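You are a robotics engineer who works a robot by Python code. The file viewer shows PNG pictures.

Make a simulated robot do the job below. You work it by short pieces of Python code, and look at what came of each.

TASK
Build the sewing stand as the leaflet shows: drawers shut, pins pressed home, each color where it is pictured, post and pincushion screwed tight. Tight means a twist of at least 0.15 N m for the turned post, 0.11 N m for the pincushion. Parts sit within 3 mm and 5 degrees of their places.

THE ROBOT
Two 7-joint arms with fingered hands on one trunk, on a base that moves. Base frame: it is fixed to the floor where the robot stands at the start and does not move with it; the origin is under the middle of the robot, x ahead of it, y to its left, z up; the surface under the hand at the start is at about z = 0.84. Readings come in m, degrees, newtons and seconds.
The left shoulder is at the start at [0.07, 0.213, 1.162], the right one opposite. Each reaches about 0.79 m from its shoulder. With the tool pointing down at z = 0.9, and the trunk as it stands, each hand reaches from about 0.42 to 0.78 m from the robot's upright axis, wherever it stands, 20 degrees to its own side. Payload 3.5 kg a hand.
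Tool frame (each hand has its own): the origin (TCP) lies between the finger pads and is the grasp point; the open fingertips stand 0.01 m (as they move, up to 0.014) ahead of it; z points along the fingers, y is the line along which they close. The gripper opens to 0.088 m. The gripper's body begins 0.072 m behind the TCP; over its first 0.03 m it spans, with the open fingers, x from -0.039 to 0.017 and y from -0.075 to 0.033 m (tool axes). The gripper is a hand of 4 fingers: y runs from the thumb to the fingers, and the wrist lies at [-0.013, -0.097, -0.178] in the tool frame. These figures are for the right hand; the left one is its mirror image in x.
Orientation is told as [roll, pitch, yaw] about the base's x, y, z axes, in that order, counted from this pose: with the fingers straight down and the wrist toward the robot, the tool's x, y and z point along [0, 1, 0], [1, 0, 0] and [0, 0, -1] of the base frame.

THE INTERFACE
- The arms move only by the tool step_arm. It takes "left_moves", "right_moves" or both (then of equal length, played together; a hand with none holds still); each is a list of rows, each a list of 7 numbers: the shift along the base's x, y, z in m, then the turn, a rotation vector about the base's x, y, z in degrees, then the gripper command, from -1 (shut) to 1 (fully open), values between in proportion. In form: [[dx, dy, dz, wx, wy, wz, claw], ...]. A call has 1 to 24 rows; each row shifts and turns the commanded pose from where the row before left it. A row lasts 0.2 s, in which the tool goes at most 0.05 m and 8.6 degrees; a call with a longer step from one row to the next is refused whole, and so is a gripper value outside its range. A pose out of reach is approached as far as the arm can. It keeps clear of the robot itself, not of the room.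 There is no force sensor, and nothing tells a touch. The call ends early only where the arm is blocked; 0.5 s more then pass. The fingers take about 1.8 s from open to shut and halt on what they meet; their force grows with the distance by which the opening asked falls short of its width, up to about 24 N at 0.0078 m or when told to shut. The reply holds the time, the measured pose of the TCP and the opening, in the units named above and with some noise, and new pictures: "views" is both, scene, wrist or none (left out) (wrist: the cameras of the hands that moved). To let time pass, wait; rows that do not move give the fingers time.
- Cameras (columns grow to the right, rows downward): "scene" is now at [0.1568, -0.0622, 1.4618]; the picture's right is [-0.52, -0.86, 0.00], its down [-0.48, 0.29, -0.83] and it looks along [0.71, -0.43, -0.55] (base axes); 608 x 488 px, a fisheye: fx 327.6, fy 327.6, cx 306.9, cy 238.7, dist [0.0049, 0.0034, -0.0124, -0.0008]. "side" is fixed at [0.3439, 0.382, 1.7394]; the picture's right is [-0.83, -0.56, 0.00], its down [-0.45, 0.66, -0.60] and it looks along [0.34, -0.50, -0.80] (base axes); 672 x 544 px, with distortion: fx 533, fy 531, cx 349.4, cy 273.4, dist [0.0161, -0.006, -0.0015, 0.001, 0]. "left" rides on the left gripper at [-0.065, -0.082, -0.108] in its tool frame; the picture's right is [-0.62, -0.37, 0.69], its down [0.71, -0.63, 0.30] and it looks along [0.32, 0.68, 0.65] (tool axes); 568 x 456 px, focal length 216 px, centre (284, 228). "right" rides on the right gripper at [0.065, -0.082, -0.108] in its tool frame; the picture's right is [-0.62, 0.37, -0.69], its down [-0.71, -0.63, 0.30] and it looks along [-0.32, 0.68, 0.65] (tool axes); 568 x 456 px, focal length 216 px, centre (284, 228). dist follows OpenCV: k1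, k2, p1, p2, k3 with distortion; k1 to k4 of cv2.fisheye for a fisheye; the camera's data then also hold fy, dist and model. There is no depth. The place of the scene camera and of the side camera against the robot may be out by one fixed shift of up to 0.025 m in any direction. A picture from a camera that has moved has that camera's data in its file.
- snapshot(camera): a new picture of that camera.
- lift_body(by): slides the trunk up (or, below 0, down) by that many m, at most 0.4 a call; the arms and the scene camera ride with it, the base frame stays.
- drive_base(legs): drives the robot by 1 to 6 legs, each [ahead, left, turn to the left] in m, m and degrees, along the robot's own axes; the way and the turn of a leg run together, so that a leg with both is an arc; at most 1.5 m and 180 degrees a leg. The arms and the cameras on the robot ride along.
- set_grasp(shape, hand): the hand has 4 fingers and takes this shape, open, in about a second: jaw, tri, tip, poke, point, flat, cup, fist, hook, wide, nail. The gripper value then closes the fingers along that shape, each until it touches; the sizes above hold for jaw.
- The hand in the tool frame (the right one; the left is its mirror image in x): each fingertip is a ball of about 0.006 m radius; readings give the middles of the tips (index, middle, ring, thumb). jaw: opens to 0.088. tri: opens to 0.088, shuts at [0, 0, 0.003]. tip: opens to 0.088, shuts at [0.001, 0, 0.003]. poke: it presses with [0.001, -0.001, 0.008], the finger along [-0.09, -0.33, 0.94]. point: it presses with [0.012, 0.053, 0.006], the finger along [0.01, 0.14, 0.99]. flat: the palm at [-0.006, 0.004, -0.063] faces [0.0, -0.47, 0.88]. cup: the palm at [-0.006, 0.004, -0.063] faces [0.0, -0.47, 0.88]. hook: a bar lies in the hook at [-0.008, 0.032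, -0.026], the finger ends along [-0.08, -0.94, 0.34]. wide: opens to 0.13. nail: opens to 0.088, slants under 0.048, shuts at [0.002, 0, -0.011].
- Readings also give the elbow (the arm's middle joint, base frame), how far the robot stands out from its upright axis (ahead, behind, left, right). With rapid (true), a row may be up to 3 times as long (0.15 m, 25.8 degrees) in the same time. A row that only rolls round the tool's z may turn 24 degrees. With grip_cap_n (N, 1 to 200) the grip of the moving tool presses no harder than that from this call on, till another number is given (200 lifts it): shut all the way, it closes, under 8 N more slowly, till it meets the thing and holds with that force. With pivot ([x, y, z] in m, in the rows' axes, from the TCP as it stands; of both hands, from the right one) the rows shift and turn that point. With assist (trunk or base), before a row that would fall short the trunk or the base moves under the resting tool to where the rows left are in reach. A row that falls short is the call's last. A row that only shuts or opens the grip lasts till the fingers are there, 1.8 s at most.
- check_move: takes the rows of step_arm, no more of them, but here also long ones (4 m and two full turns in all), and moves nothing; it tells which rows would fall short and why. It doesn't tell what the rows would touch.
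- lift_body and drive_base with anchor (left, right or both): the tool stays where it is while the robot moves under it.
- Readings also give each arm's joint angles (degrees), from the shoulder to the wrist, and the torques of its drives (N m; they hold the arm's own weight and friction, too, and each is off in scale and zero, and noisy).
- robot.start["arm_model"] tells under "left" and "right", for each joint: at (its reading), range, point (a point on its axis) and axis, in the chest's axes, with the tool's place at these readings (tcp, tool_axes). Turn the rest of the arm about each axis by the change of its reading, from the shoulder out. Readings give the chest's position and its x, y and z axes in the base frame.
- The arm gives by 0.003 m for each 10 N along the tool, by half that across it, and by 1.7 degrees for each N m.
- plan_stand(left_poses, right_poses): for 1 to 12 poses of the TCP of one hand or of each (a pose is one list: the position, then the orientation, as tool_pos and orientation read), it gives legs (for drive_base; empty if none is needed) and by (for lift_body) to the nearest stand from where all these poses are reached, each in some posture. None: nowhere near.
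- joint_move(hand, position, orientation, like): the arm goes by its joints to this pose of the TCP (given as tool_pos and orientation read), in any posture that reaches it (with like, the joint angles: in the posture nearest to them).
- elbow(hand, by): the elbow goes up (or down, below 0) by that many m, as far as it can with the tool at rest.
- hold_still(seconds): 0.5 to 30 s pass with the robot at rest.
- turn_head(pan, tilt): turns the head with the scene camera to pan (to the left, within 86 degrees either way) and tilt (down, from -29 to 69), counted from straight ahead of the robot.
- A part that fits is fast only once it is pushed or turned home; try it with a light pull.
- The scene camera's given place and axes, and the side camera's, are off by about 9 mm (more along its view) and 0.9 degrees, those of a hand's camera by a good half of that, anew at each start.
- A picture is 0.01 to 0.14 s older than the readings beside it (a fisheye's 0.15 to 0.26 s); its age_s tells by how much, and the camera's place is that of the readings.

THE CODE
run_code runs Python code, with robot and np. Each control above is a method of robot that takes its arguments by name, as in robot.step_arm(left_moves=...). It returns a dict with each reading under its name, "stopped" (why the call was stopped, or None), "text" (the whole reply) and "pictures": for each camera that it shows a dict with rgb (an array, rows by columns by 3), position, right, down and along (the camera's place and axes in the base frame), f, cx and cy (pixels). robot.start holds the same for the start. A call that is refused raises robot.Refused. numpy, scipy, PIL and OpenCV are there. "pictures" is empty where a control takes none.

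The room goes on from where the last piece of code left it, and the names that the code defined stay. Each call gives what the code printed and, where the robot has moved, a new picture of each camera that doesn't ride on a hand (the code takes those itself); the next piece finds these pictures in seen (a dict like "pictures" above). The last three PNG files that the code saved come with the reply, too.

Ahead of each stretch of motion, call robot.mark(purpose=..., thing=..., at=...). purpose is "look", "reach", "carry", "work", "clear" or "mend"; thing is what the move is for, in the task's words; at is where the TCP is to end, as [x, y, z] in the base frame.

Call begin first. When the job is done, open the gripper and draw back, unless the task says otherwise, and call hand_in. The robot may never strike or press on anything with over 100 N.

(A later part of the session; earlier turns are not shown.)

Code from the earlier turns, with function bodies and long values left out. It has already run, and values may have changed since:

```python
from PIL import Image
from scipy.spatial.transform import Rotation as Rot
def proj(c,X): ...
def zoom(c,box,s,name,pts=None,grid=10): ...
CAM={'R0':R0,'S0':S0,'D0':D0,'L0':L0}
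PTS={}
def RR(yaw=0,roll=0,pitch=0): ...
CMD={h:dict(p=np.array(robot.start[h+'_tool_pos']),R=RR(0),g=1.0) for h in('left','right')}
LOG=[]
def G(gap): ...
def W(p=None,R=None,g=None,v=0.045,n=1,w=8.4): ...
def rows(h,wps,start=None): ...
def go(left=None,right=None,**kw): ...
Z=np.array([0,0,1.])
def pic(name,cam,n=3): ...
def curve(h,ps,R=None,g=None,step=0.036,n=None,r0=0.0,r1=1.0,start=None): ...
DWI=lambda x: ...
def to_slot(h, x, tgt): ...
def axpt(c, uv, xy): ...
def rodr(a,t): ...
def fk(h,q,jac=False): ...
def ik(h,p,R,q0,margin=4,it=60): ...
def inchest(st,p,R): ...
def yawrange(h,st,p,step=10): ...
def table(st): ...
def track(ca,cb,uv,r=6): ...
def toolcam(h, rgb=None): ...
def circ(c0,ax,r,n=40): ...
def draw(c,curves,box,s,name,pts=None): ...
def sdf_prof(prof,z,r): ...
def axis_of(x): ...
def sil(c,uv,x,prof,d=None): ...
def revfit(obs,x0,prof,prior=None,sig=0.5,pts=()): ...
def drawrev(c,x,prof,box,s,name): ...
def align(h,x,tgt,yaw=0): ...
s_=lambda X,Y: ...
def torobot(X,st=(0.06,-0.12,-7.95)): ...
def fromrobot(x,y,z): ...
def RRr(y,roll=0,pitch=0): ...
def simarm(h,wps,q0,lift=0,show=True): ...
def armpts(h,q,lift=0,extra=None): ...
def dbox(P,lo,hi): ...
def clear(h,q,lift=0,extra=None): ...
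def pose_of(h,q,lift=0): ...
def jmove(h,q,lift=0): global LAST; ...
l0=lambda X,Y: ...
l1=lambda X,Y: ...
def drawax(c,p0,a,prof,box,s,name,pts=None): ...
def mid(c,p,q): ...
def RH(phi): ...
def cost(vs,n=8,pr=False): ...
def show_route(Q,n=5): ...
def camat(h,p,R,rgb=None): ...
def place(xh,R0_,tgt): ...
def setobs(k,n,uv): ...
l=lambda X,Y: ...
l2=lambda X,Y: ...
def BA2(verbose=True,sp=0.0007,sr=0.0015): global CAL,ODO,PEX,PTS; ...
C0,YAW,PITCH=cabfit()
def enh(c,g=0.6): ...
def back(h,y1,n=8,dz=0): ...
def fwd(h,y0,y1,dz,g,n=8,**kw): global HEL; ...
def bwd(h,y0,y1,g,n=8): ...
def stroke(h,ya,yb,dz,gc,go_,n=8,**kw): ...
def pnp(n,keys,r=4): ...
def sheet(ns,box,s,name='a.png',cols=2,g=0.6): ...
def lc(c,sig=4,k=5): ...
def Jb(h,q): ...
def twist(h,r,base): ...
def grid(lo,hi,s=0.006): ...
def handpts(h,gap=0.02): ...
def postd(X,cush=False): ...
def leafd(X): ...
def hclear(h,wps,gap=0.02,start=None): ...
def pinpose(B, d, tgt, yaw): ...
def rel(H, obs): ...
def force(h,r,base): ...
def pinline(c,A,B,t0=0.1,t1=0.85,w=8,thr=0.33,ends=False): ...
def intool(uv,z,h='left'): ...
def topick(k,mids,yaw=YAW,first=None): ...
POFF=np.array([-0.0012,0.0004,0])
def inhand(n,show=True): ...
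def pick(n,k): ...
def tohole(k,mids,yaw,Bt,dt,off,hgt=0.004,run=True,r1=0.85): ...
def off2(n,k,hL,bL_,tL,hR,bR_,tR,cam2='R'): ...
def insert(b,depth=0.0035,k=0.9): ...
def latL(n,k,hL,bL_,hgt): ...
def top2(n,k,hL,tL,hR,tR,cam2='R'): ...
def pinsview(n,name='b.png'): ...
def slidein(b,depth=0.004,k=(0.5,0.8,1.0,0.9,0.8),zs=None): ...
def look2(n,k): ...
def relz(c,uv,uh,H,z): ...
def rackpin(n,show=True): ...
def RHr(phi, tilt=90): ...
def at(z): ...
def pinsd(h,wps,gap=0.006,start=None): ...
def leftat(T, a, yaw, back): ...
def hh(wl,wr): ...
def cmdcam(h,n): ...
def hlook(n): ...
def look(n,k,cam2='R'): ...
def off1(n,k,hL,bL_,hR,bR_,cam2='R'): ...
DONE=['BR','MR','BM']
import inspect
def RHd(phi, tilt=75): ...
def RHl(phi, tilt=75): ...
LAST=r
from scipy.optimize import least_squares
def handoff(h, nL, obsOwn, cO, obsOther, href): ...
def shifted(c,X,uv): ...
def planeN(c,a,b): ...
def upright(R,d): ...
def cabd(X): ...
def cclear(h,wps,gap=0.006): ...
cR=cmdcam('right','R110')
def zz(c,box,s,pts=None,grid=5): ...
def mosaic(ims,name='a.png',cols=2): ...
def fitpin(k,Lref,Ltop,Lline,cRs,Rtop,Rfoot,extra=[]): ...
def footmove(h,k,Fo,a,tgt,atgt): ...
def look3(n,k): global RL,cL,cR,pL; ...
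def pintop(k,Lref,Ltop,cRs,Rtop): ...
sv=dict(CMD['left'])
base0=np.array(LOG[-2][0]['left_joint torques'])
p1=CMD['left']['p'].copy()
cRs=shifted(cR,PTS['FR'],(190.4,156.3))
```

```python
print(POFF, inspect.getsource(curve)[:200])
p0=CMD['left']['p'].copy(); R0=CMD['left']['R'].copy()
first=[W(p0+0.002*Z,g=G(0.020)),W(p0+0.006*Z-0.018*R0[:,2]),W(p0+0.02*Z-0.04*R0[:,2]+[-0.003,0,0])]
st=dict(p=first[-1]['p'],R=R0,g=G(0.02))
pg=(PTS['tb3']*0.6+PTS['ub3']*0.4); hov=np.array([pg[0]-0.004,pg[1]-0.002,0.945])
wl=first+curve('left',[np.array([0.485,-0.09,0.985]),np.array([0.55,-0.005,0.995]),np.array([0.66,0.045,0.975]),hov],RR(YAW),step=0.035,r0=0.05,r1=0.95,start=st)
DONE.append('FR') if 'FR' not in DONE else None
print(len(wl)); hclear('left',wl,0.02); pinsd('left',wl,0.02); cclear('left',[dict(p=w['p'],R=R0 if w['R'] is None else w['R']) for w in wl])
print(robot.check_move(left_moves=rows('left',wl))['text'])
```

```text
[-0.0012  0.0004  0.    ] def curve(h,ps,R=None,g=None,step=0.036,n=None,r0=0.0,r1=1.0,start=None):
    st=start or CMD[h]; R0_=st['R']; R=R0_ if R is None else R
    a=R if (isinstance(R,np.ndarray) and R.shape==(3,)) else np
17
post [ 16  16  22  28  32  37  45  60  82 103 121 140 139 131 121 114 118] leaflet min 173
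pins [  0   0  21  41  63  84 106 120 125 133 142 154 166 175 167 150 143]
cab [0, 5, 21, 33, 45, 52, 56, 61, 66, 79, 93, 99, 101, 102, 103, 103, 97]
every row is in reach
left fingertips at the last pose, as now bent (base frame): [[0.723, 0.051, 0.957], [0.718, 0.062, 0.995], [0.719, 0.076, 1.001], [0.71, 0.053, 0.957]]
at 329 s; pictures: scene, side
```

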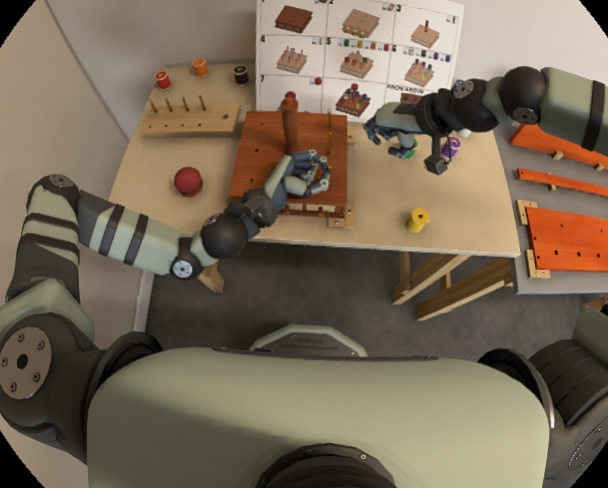

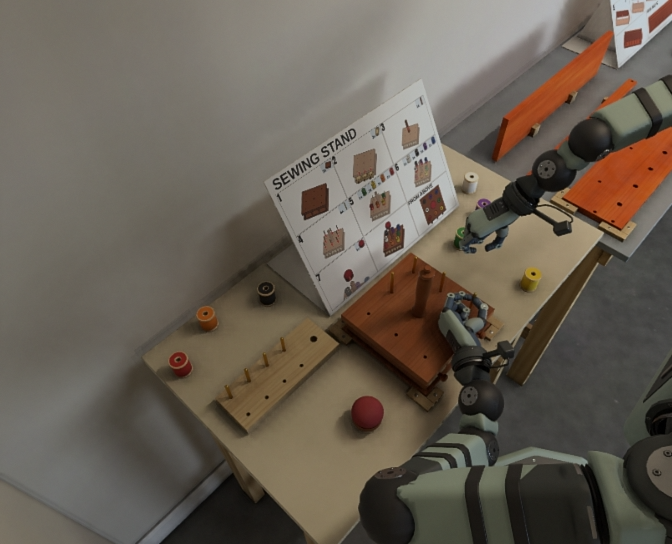

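```python
robot.mark(purpose='clear',thing='pin',at=[float(v) for v in first[-1]['p']])
go(left=[W(p0+0.002*Z),W(g=G(0.020))]+first[1:],grip_cap_n=6,quiet=True)
robot.mark(purpose='reach',thing='pin',at=[float(pg[0]),float(pg[1]),0.893])
go(left=wl[3:])
r=robot.set_grasp(shape='tip',hand='left'); LAST=r; CMD['left']['g']=1.0
R=RR(YAW); pg=(PTS['tb3']*0.6+PTS['ub3']*0.4); pg[2]=0.893; pg=pg+0.0005*R[:,0]+POFF
go(left=[W(pg+0.036*Z,g=G(0.019)),W(pg+0.02*Z),W(pg+0.008*Z),W(pg+0.002*Z),W(pg)])
pic('L114','left',4); M,T,Bs=rackpin('L114'); print(LAST['left_fingertips'])
pic('R114','right',4); Image.fromarray(enh(CAM['R114'],.8)['rgb']).crop((150,0,400,230)).resize((1000,920),Image.BICUBIC).save('b.png')
```

```text
left t 335.5 pos [0.7169 0.0537 0.942 ] rpy [-0.1, 0.1, -8.1] err mm [-1.8 -0.7 -3. ] deg [-0.1  0.1  0.3] gap 0.0205 q [118.7, 36.4, 42.3, 85.4, 36.9, 2.9, -39.6] tau [14.2, -2.22, 6.28, -1.47, -0.72, 0.3, 0.0]
left t 338.2 pos [0.7213 0.0568 0.8938] rpy [-0.1, 0.0, -8.1] err mm [-0.2 -0.5  0.8] deg [-0.1  0.   0.3] gap 0.0225 q [112.1, 35.6, 40.7, 82.5, 31.0, 5.6, -40.7] tau [14.21, -1.2, 6.28, -1.31, -0.63, 0.19, -0.06]
L114 top [279.  259.9] base [319.2 272.2] w 7.6 T [ -0.9   0.2 -12. ] B [ 0.3  0.7 31.3] at tips [-0.5  0.4]
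[[-0.001, 0.0163, 0.0021], [0.0076, -0.0025, -0.0397], [0.0208, -0.005, -0.0467], [-0.0001, -0.0168, 0.0029]]
at 338 s; pictures: scene, side, a.png, b.png
```

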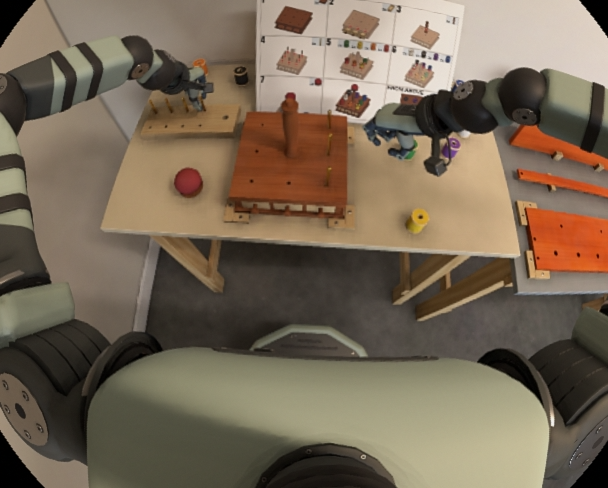

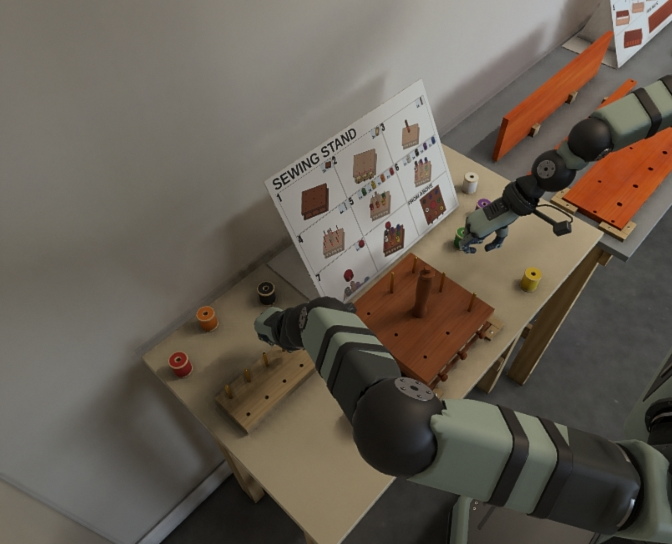

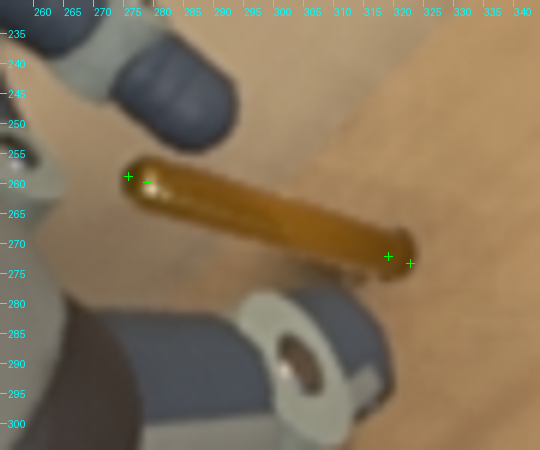

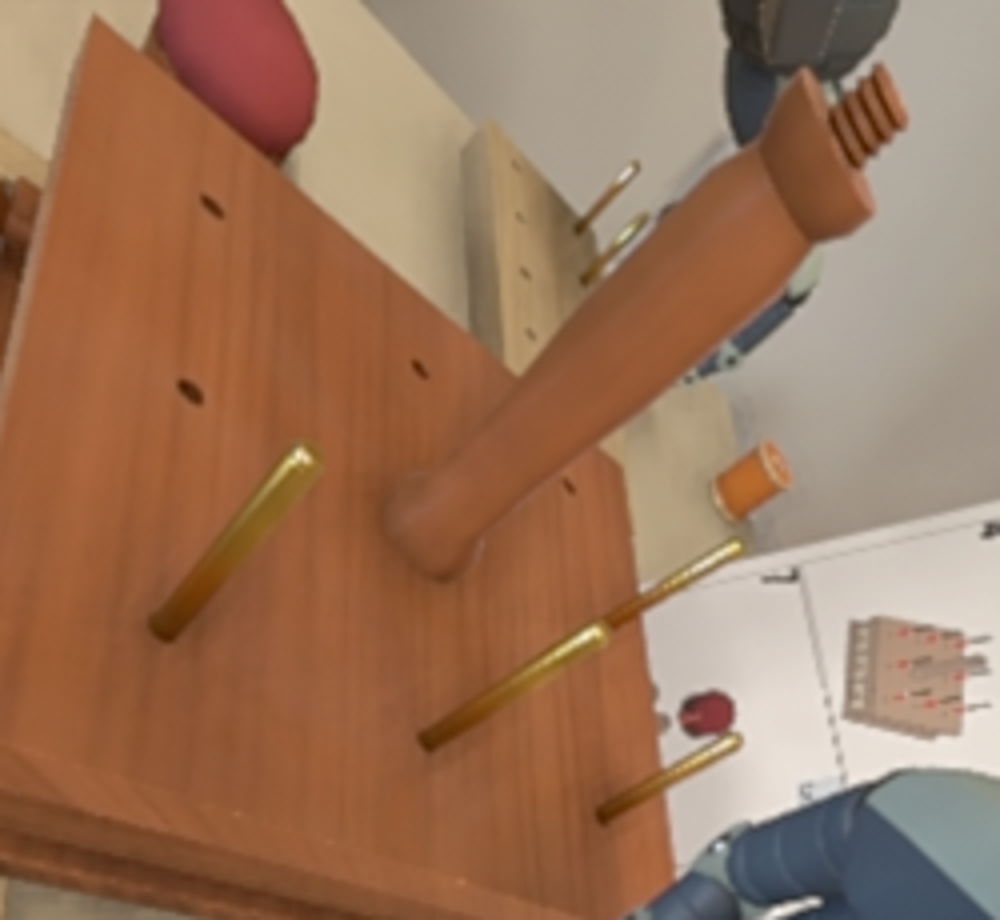

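```python
def closechk(n):
    go(left=[W(g=G(0.0015))],grip_cap_n=6,quiet=True); pic('L%d'%n,'left',4); ft=np.array(LAST['left_fingertips']); print(ft[[0,3]].tolist(),'tips apart',round(np.linalg.norm(ft[0]-ft[3])*1000,1))
    tc=toolcam('left',CAM['L%d'%n]['rgb']); zoom(enh(tc,.8),(265,240,345,300),11,'a.png',[(279,260),(295.5,265.1),(333,277.4)],grid=5)
robot.mark(purpose='carry',thing='pin',at=[float(v) for v in PTS['BL']+0.043*Z])
closechk(115)
```

```text
[[0.0001, 0.0062, 0.0024], [0.0002, -0.0086, 0.002]] tips apart 14.8
at 339 s; pictures: scene, side, a.png
```

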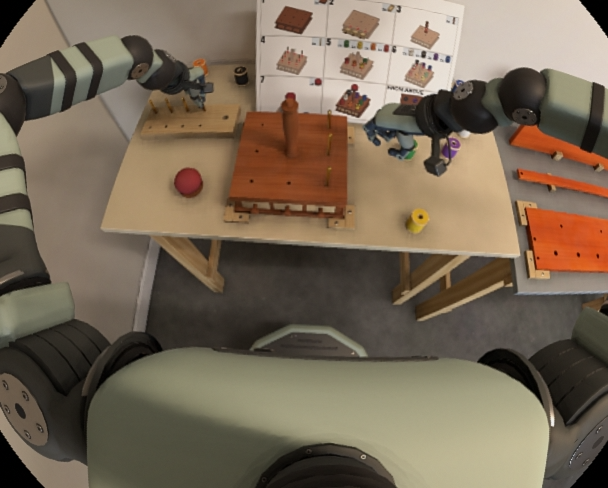

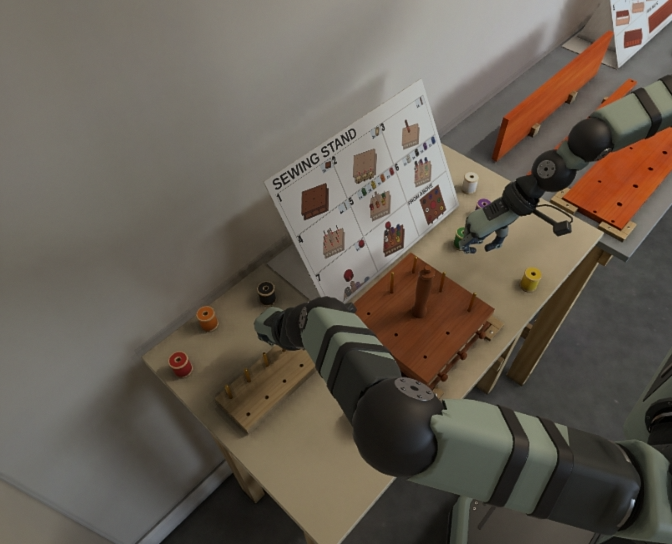

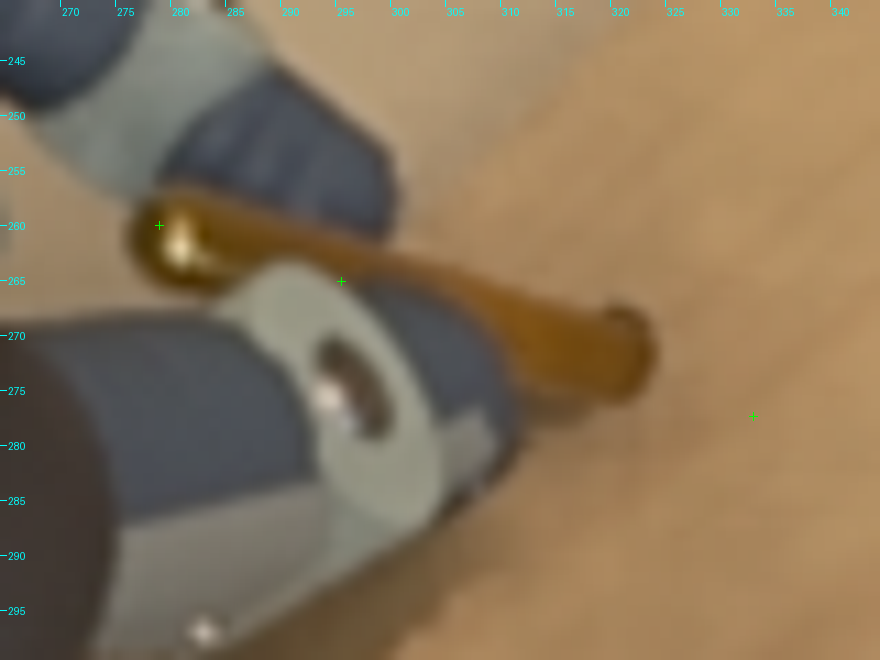

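```python
def liftpin(n):
    pg=CMD['left']['p'].copy()
    go(left=[W(pg+0.003*Z),W(pg+0.009*Z),W(pg+0.019*Z),W(pg+0.04*Z),W(pg+0.07*Z)],grip_cap_n=6)
    ft=np.array(LAST['left_fingertips']); print(ft[[0,3]].tolist(),round(np.linalg.norm(ft[0]-ft[3])*1000,1)); pic('L%d'%n,'left',4); return inhand('L%d'%n)
Bt,bot=liftpin(116)
```

```text
left t 341.0 pos [0.7177 0.0599 0.9653] rpy [-0.1, 0.0, -8.1] err mm [-3.8  2.6  2.3] deg [-0.1  0.   0.3] gap 0.004 q [121.4, 37.0, 42.5, 84.9, 38.7, 0.5, -40.5] tau [13.4, -2.69, 6.7, -2.15, -0.57, 0.11, -0.04]
[[-0.0024, 0.0057, 0.0021], [-0.0004, -0.0074, 0.0018]] 13.3
L116 bottom px [332.2 276.2] tool [-0.3 -0.4 47. ] w 5.6
at 341 s; pictures: scene, side, a.png
```

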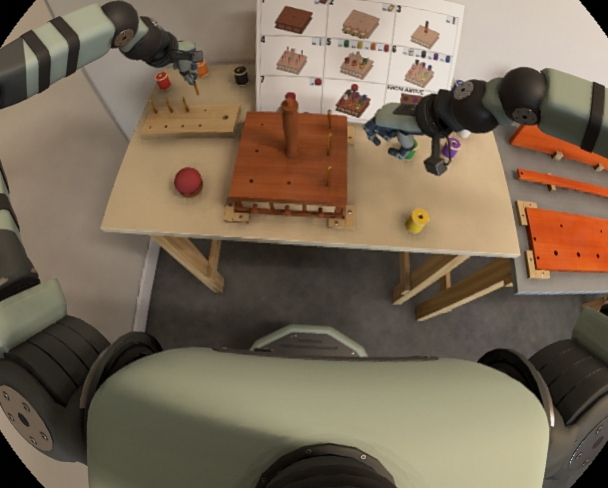

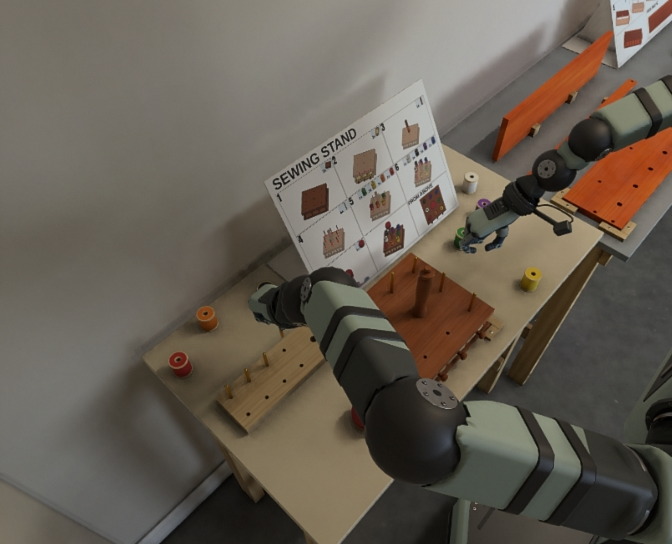

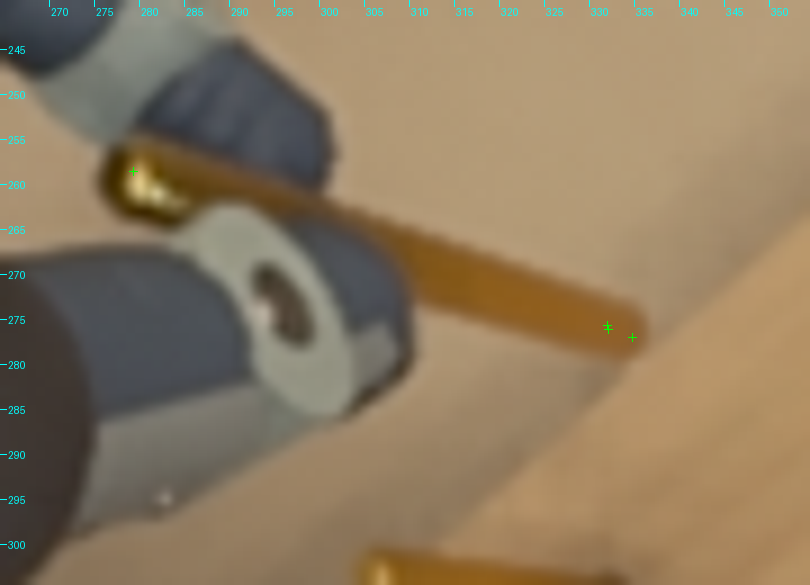

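```python
Bt=intool(bot+[1.2,0.35],0.047); Tt=intool((279.8,259.3),-0.010); dt=Bt-Tt; print(np.round(Bt*1000,1),np.round(Tt*1000,1))
dt=np.array([dt[0]*0.7,dt[1]*0.7,dt[2]])
wl=tohole('BL',[np.array([0.69,0.02,0.975]),np.array([0.645,-0.05,0.975])],YAW-60,Bt,dt,np.array([0,0.0005,0]),hgt=0.004,run=False)
pinsd('left',wl)
```

```text
[-1.  -1.3 47. ] [ -0.3   1.8 -10. ]
11 [ 0.6257 -0.0771  0.9512]
post [123 122 114 106  98  94  85  68  57  55  54] leaflet min 83
pins [157 160 161 138 111  88  68  51  37  33  33]
at 341 s; pictures: none, as the robot has not moved
```

```python
Tt=intool((279.8,259.3),-0.012); dt=Bt-Tt; dt=np.array([dt[0]*0.7,dt[1]*0.7,dt[2]]); print(dt)
wl=tohole('BL',[np.array([0.69,0.02,0.975]),np.array([0.645,-0.05,0.975])],YAW-60,Bt,dt,np.array([0,0.0005,0]),hgt=0.005)
look(117,'BL')
```

```text
[ 0.0004 -0.0009  0.059 ]
11 [ 0.6267 -0.0777  0.9522]
post [124 122 114 106  99  94  85  69  58  58  56] leaflet min 82
left t 343.7 pos [ 0.6277 -0.0791  0.9528] rpy [-0.7, -0.5, -68.2] err mm [ 1.  -1.4  0.6] deg [0.2 0.5 0.2] gap 0.0028 q [120.0, 33.2, 43.0, 92.4, 18.7, -21.8, -78.5] tau [13.08, -1.68, 7.04, -1.66, -0.97, 0.01, -0.01]
[-0.0011, 0.0054, 0.0032] [-0.0022, -0.0075, 0.0022] hole px [[339.4 278.2]] [[291.3 121.3]]
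at 344 s; pictures: scene, side, a.png
```

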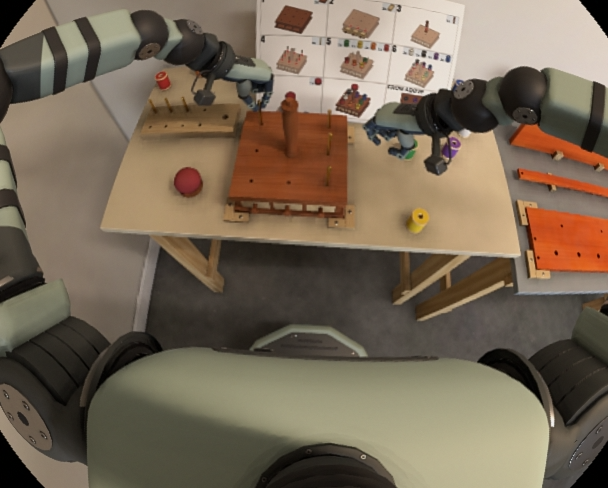

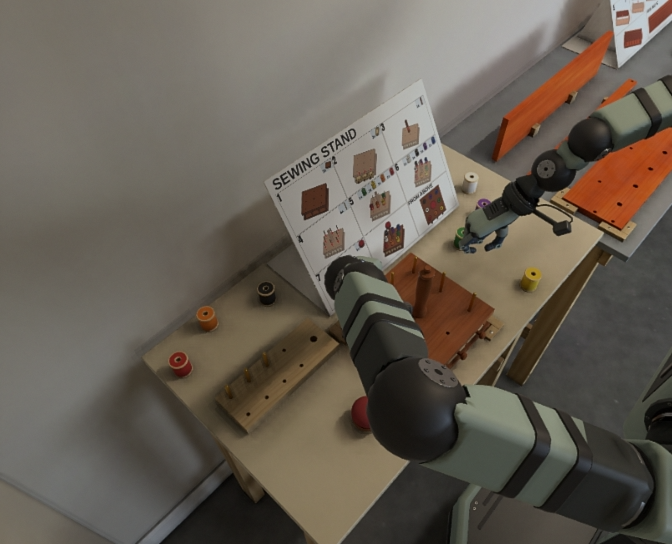

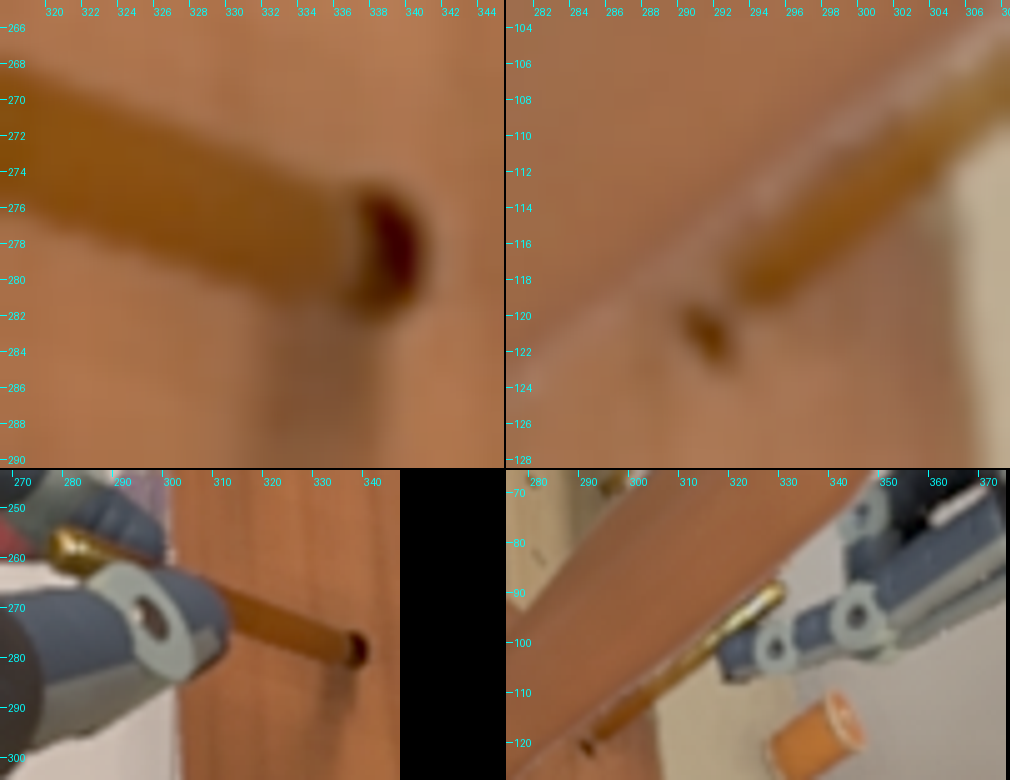

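```python
b=off1(117,'BL',(338.2,278.4),(334.6,278.0),(291.6,121.0),(294.6,118.2))
t=off1(117,'BL',(338.2,278.4),(281.3,257.8),(291.6,121.0),(329.2,90.3))
print('lean',np.degrees((t-b)[:2]/(t-b)[2]),np.linalg.norm(t-b))
sheet(['L115','L116','L117'],(268,240,328,295),8,'a.png',cols=2,g=0.7)
```

```text
bottom [0.1 0.6 5.7] [array([-0.2, -0. ]), array([-0.1, -0. ])]
bottom [ 0.2 -2.1 63.6] [array([0.5, 0.1]), array([0.3, 0. ])]
lean [ 0.089  -2.6083] 0.057992976319927586
at 344 s; pictures: a.png
```

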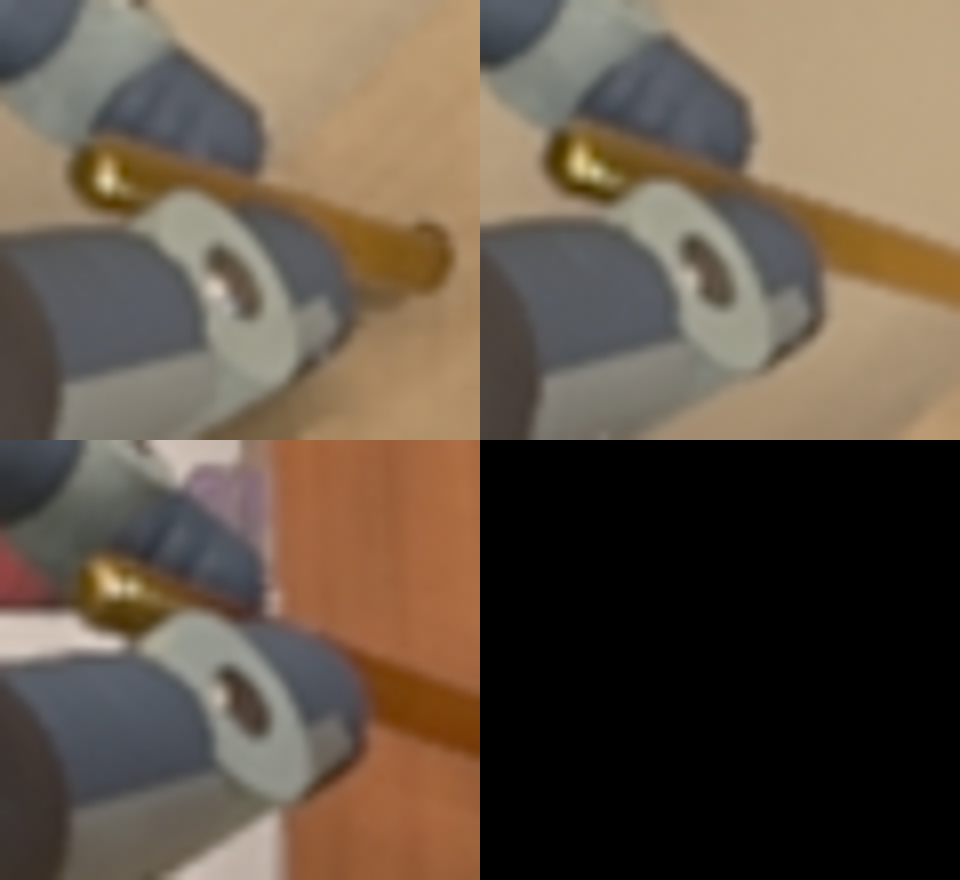

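```python
a=(t-b)/np.linalg.norm(t-b)
p1,R1=footmove('left','BL',b,a,[0,0,0.002],[0,-0.02,1])
go(left=[W(p1,R1),W(p1-0.0032*Z)],grip_cap_n=6)
look(118,'BL')
```

```text
left t 344.5 pos [ 0.6281 -0.0788  0.9462] rpy [-0.8, -2.1, -68.2] err mm [ 1.6 -1.7  1. ] deg [0.2 0.1 0.2] gap 0.0034 q [118.9, 34.5, 42.9, 92.9, 16.9, -20.8, -79.4] tau [13.11, -1.61, 6.88, -1.39, -0.83, -0.06, -0.04]
[-0.0011, 0.0054, 0.0032] [-0.0017, -0.0076, 0.0013] hole px [[335.3 277.6]] [[291.2 121.1]]
at 344 s; pictures: scene, side, a.png
```

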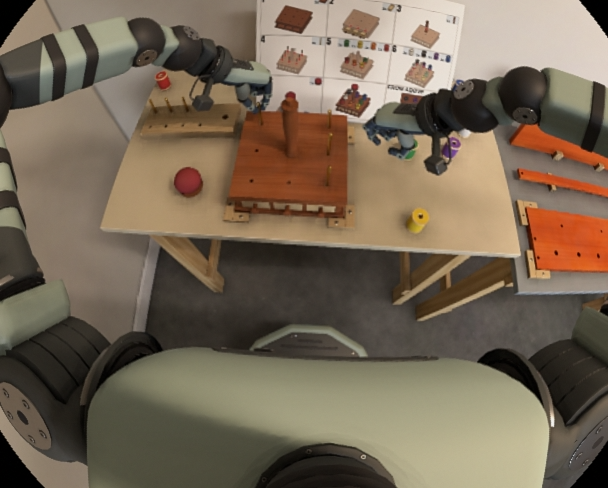

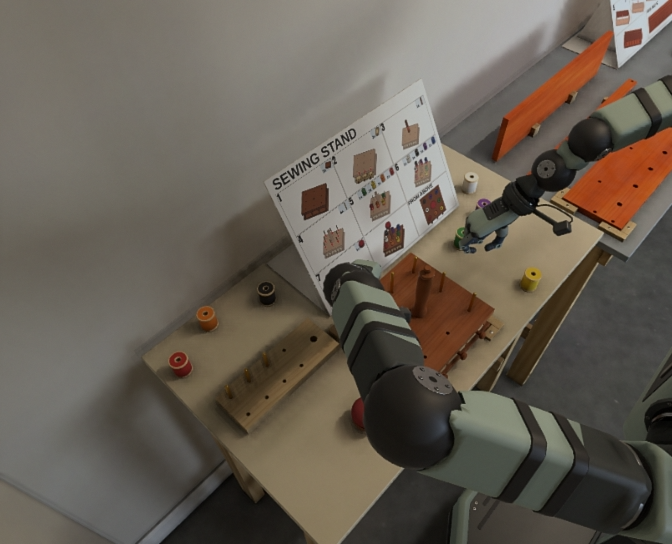

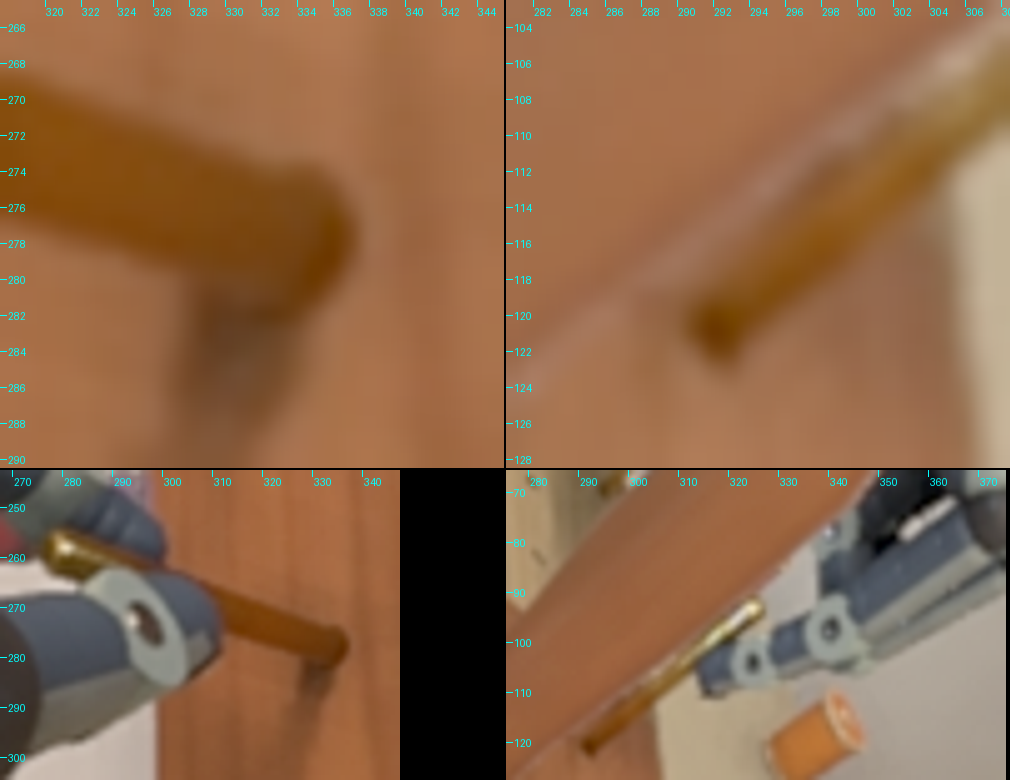

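```python
t=off1(118,'BL',(333.9,277.7),(280.2,258.4),(291.7,121.0),(324.8,93.3))
p1=CMD['left']['p'].copy(); go(left=[W(p1-0.0036*Z+[-0.3*t[0],-0.3*t[1],0])],grip_cap_n=6)
look(119,'BL')
```

```text
bottom [ 0.5 -0.9 57.3] [array([0.8, 0.2]), array([0.4, 0. ])]
left t 345.1 pos [ 0.628  -0.0767  0.9443] rpy [-0.8, -2.2, -68.2] err mm [1.6 0.2 2.7] deg [0.1 0.  0.2] gap 0.0038 q [118.6, 34.6, 42.8, 92.9, 16.7, -20.7, -79.6] tau [11.74, -0.91, 5.53, -0.76, -0.6, -0.12, -0.13]
[-0.0011, 0.0054, 0.0032] [-0.0017, -0.0076, 0.0013] hole px [[333.4 275.1]] [[291.3 121.4]]
at 345 s; pictures: scene, side, a.png
```

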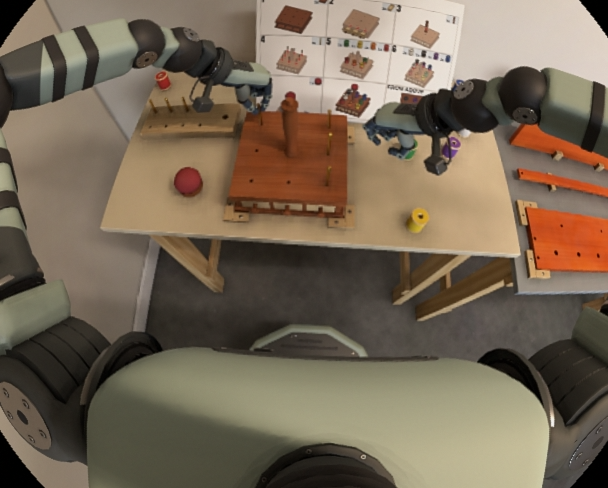

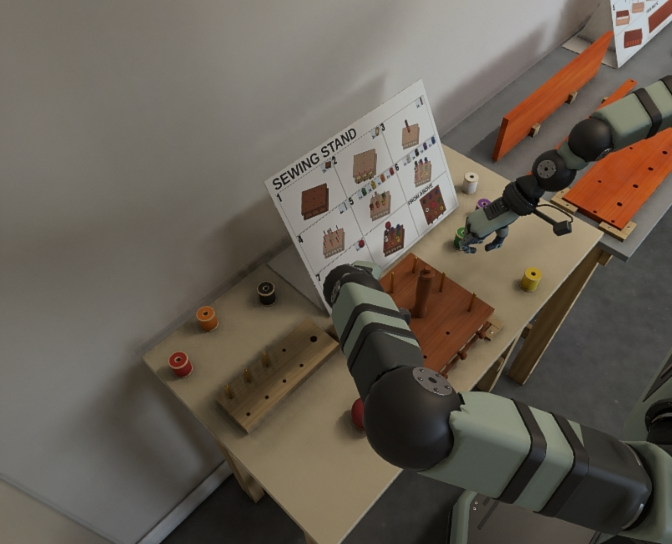

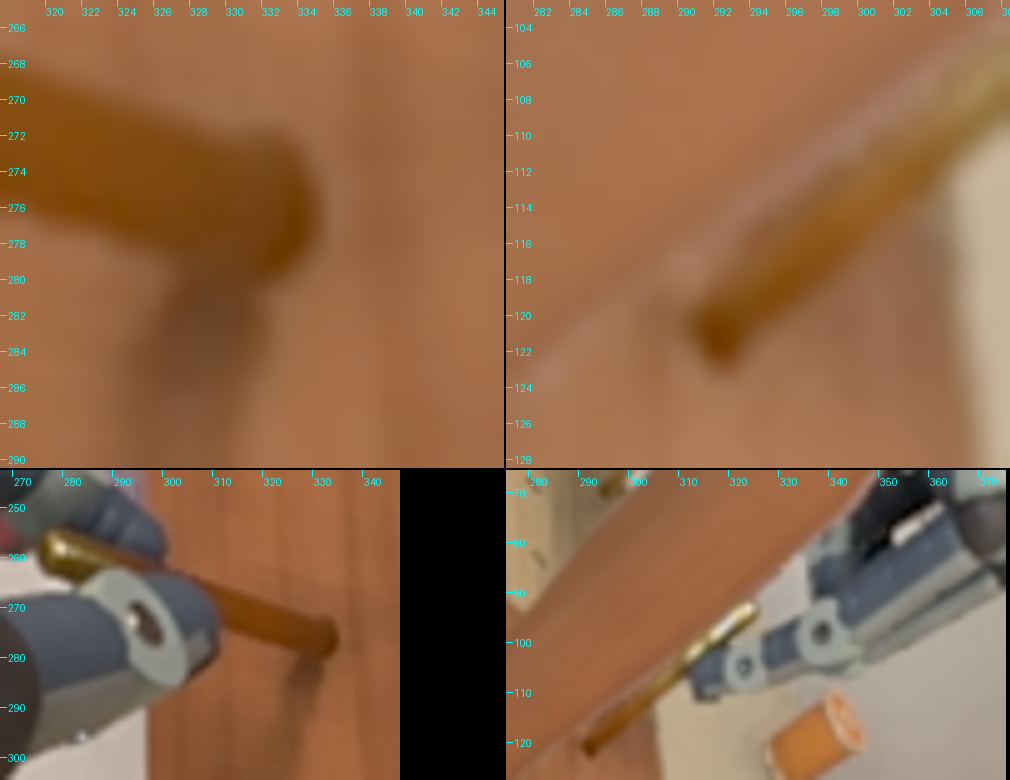

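```python
t=off1(119,'BL',(331.8,275.9),(279.5,258.5),(291.8,121.2),(323.6,93.6))
force('left',LAST,np.array(LOG[-2][0]['left_joint torques']))
mosaic([zz(enh(CAM['R%d'%n],.7),(312,82,338,104),13,grid=4) for n in (117,118,119)]+[zz(enh(CAM['L%d'%n],.7),(270,248,296,270),13,grid=4) for n in (117,118,119)],'a.png',3)
```

```text
bottom [ 0.4  0.4 55.7] [array([0.7, 0.2]), array([0.4, 0. ])]
F [ 0.1 -0.1 -2.7] res [ 0.2 -1.7  1.2 -0.7  1.2  0.5  1.7]
at 345 s; pictures: a.png
```

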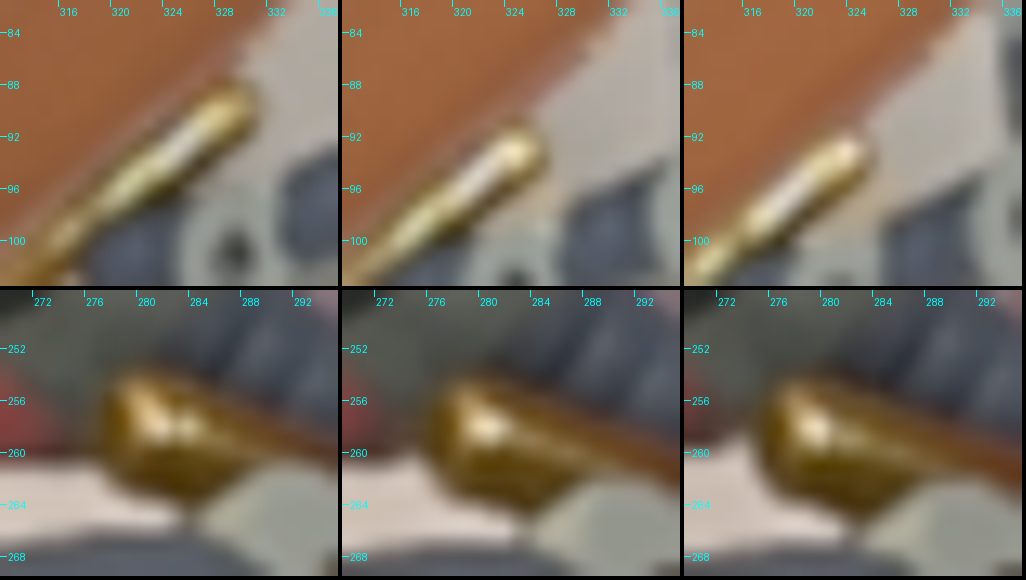

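```python
p1=CMD['left']['p'].copy(); go(left=[W(p1-0.0022*Z)],grip_cap_n=6)
look(120,'BL'); force('left',LAST,np.array(LOG[-3][0]['left_joint torques']))
mosaic([zz(enh(CAM['R%d'%n],.7),(312,82,338,104),13,grid=4) for n in (118,119,120)]+[zz(enh(CAM['L%d'%n],.7),(270,248,296,270),13,grid=4) for n in (118,119,120)],'b.png',3)
```

```text
left t 345.7 pos [ 0.6276 -0.078   0.9436] rpy [-0.7, -2.2, -68.2] err mm [ 1.2 -1.1  4.2] deg [ 0.1 -0.1  0.2] gap 0.0036 q [118.4, 34.5, 42.7, 92.8, 16.5, -20.5, -79.7] tau [10.99, -1.78, 5.3, -1.03, -0.35, -0.15, -0.08]
[-0.0011, 0.0054, 0.0032] [-0.0017, -0.0076, 0.0013] hole px [[331.8 275.4]] [[291.4 121.4]]
F [ 0.  -0.3 -4.2] res [ 0.2 -0.2  0.7  0.7  0.5  0.5  0.3]
at 346 s; pictures: scene, side, a.png, b.png
```

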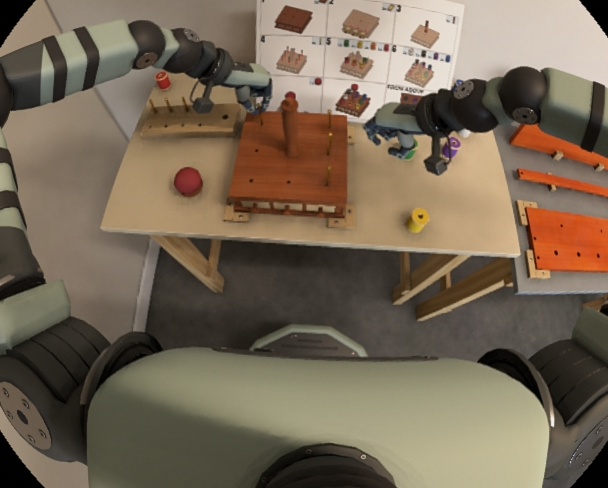

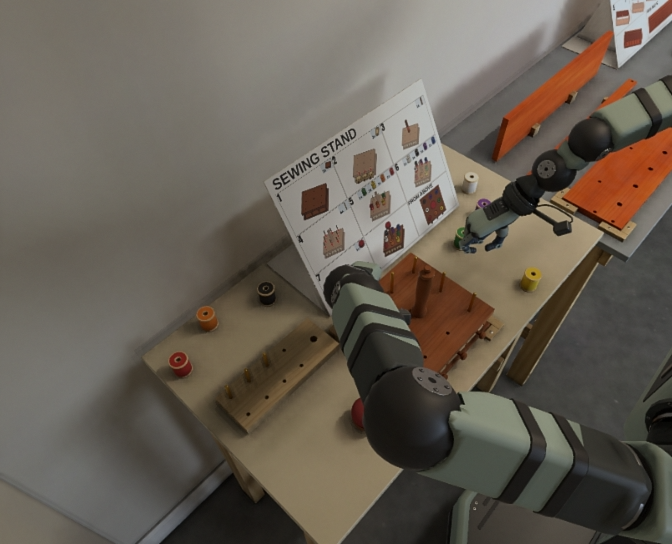

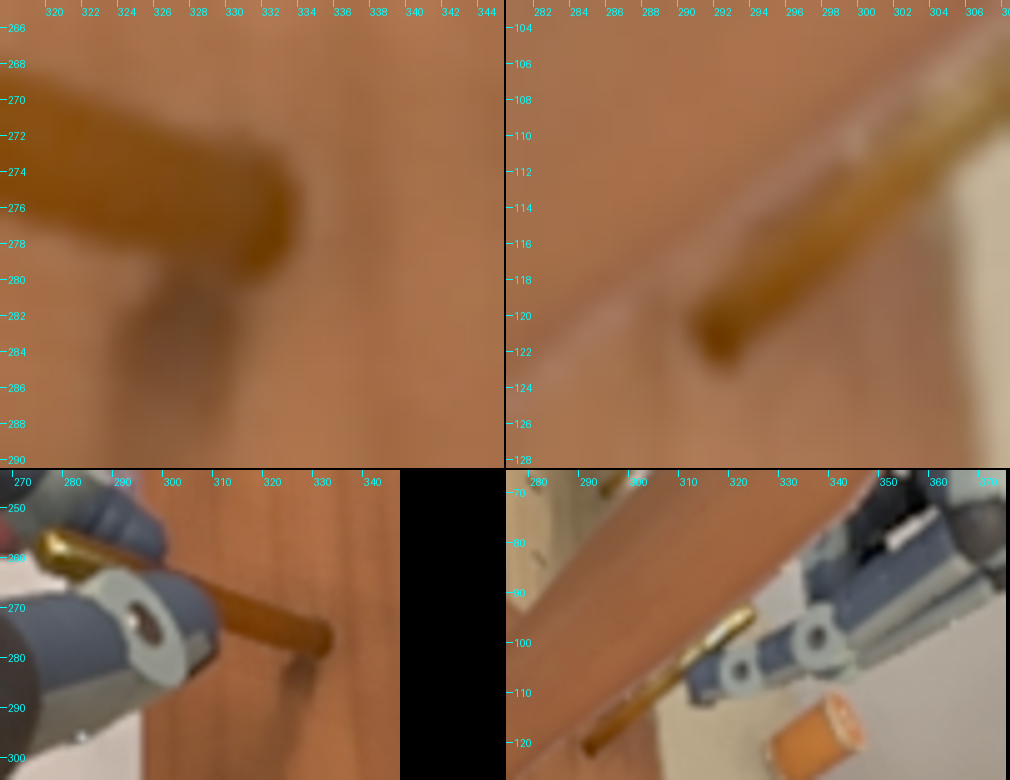

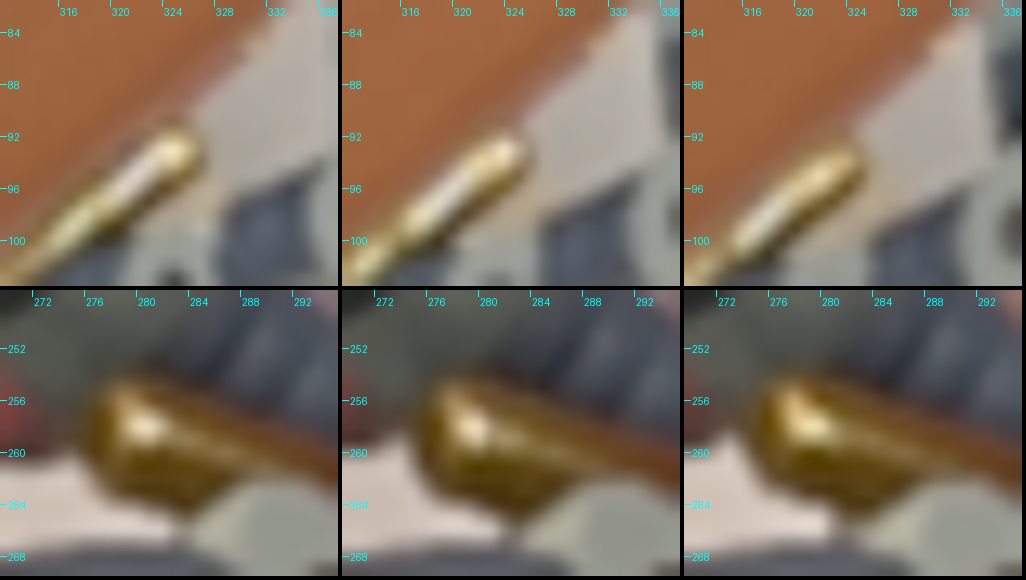

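```python
DONE.append('BL')
p0=CMD['left']['p'].copy()
wl,pg=topick('tb2',[np.array([0.65,-0.04,0.985]),np.array([0.70,0.05,0.97])],first=[W(g=G(0.019)),W(p0+0.022*Z)])
hclear('left',wl,0.019); pinsd('left',wl,0.019)
robot.mark(purpose='clear',thing='pin',at=[float(v) for v in p0+0.022*Z])
robot.mark(purpose='reach',thing='pin',at=[float(v) for v in pg])
go(left=wl)
pic('L121','left',4); M,T,Bs=rackpin('L121'); print(LAST['left_fingertips'])
```

```text
post [ 52  58  77  90  97 111 129 147 158 160 162 162 162] leaflet min 79
pins [  0   0   9  29  54  86 119 126 123 115 108 105 104]
left t 349.7 pos [0.7286 0.0993 0.8918] rpy [-0.2, 0.2, -8.5] err mm [ 0.7  0.4 -1.2] deg [-0.2  0.2 -0.1] gap 0.0194 q [112.0, 40.0, 39.8, 79.6, 29.1, 2.1, -46.5] tau [13.33, -1.59, 6.31, -1.24, -0.77, 0.27, -0.08]
L121 top [278.  259.8] base [318.6 271.7] w 7.6 T [ -0.6   0.3 -12.6] B [ 0.2  1.1 30.7] at tips [-0.3  0.6]
[[0.0004, 0.0166, 0.0039], [0.007, -0.0035, -0.04], [0.0213, -0.006, -0.0472], [-0.0006, -0.0164, 0.002]]
at 350 s; pictures: scene, side, a.png
```

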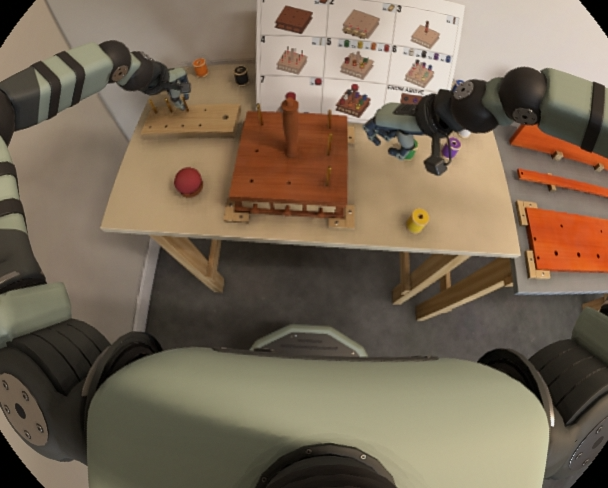

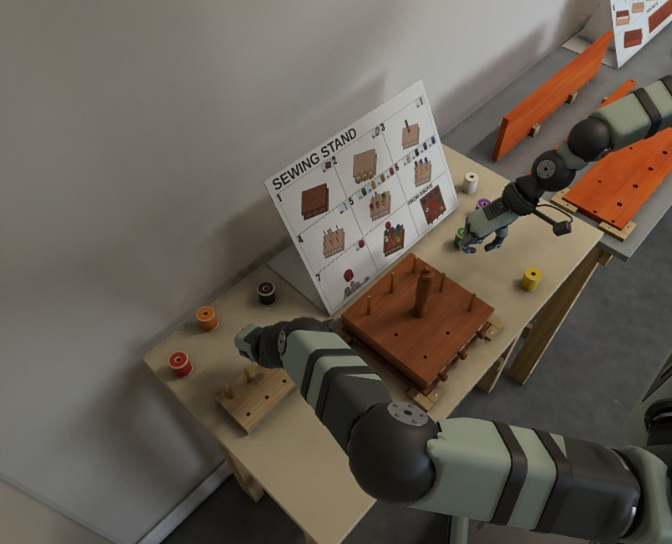

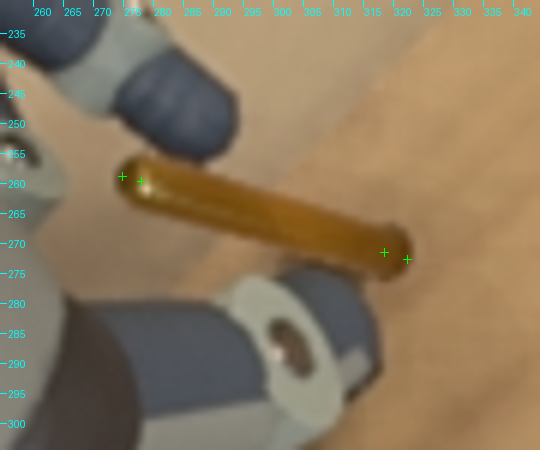

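```python
robot.mark(purpose='carry',thing='pin',at=[float(v) for v in PTS['ML']+0.043*Z])
closechk(122)
ft=np.array(LAST['left_fingertips'])
if np.linalg.norm(ft[0]-ft[3])>0.0138:
    Bt,bot=liftpin(123)
    sheet(['L122','L123'],(268,240,340,295),7,'b.png',cols=2,g=0.7)
```

```text
[[-0.0019, 0.004, 0.0041], [-0.0004, -0.0098, 0.0016]] tips apart 14.1
left t 352.7 pos [0.7265 0.0993 0.9617] rpy [-0.2, 0.2, -8.5] err mm [-1.4  0.4 -1.3] deg [-0.2  0.2 -0.1] gap 0.0014 q [121.9, 40.3, 39.7, 81.9, 36.0, -3.0, -45.6] tau [13.54, -3.15, 6.62, -2.03, -0.62, 0.1, -0.03]
[[-0.0011, 0.0043, 0.0038], [-0.0004, -0.0101, 0.0036]] 14.4
L123 bottom px [328.6 277.6] tool [ 2.9  0.7 47. ] w 4.6
at 353 s; pictures: scene, side, a.png, b.png
```

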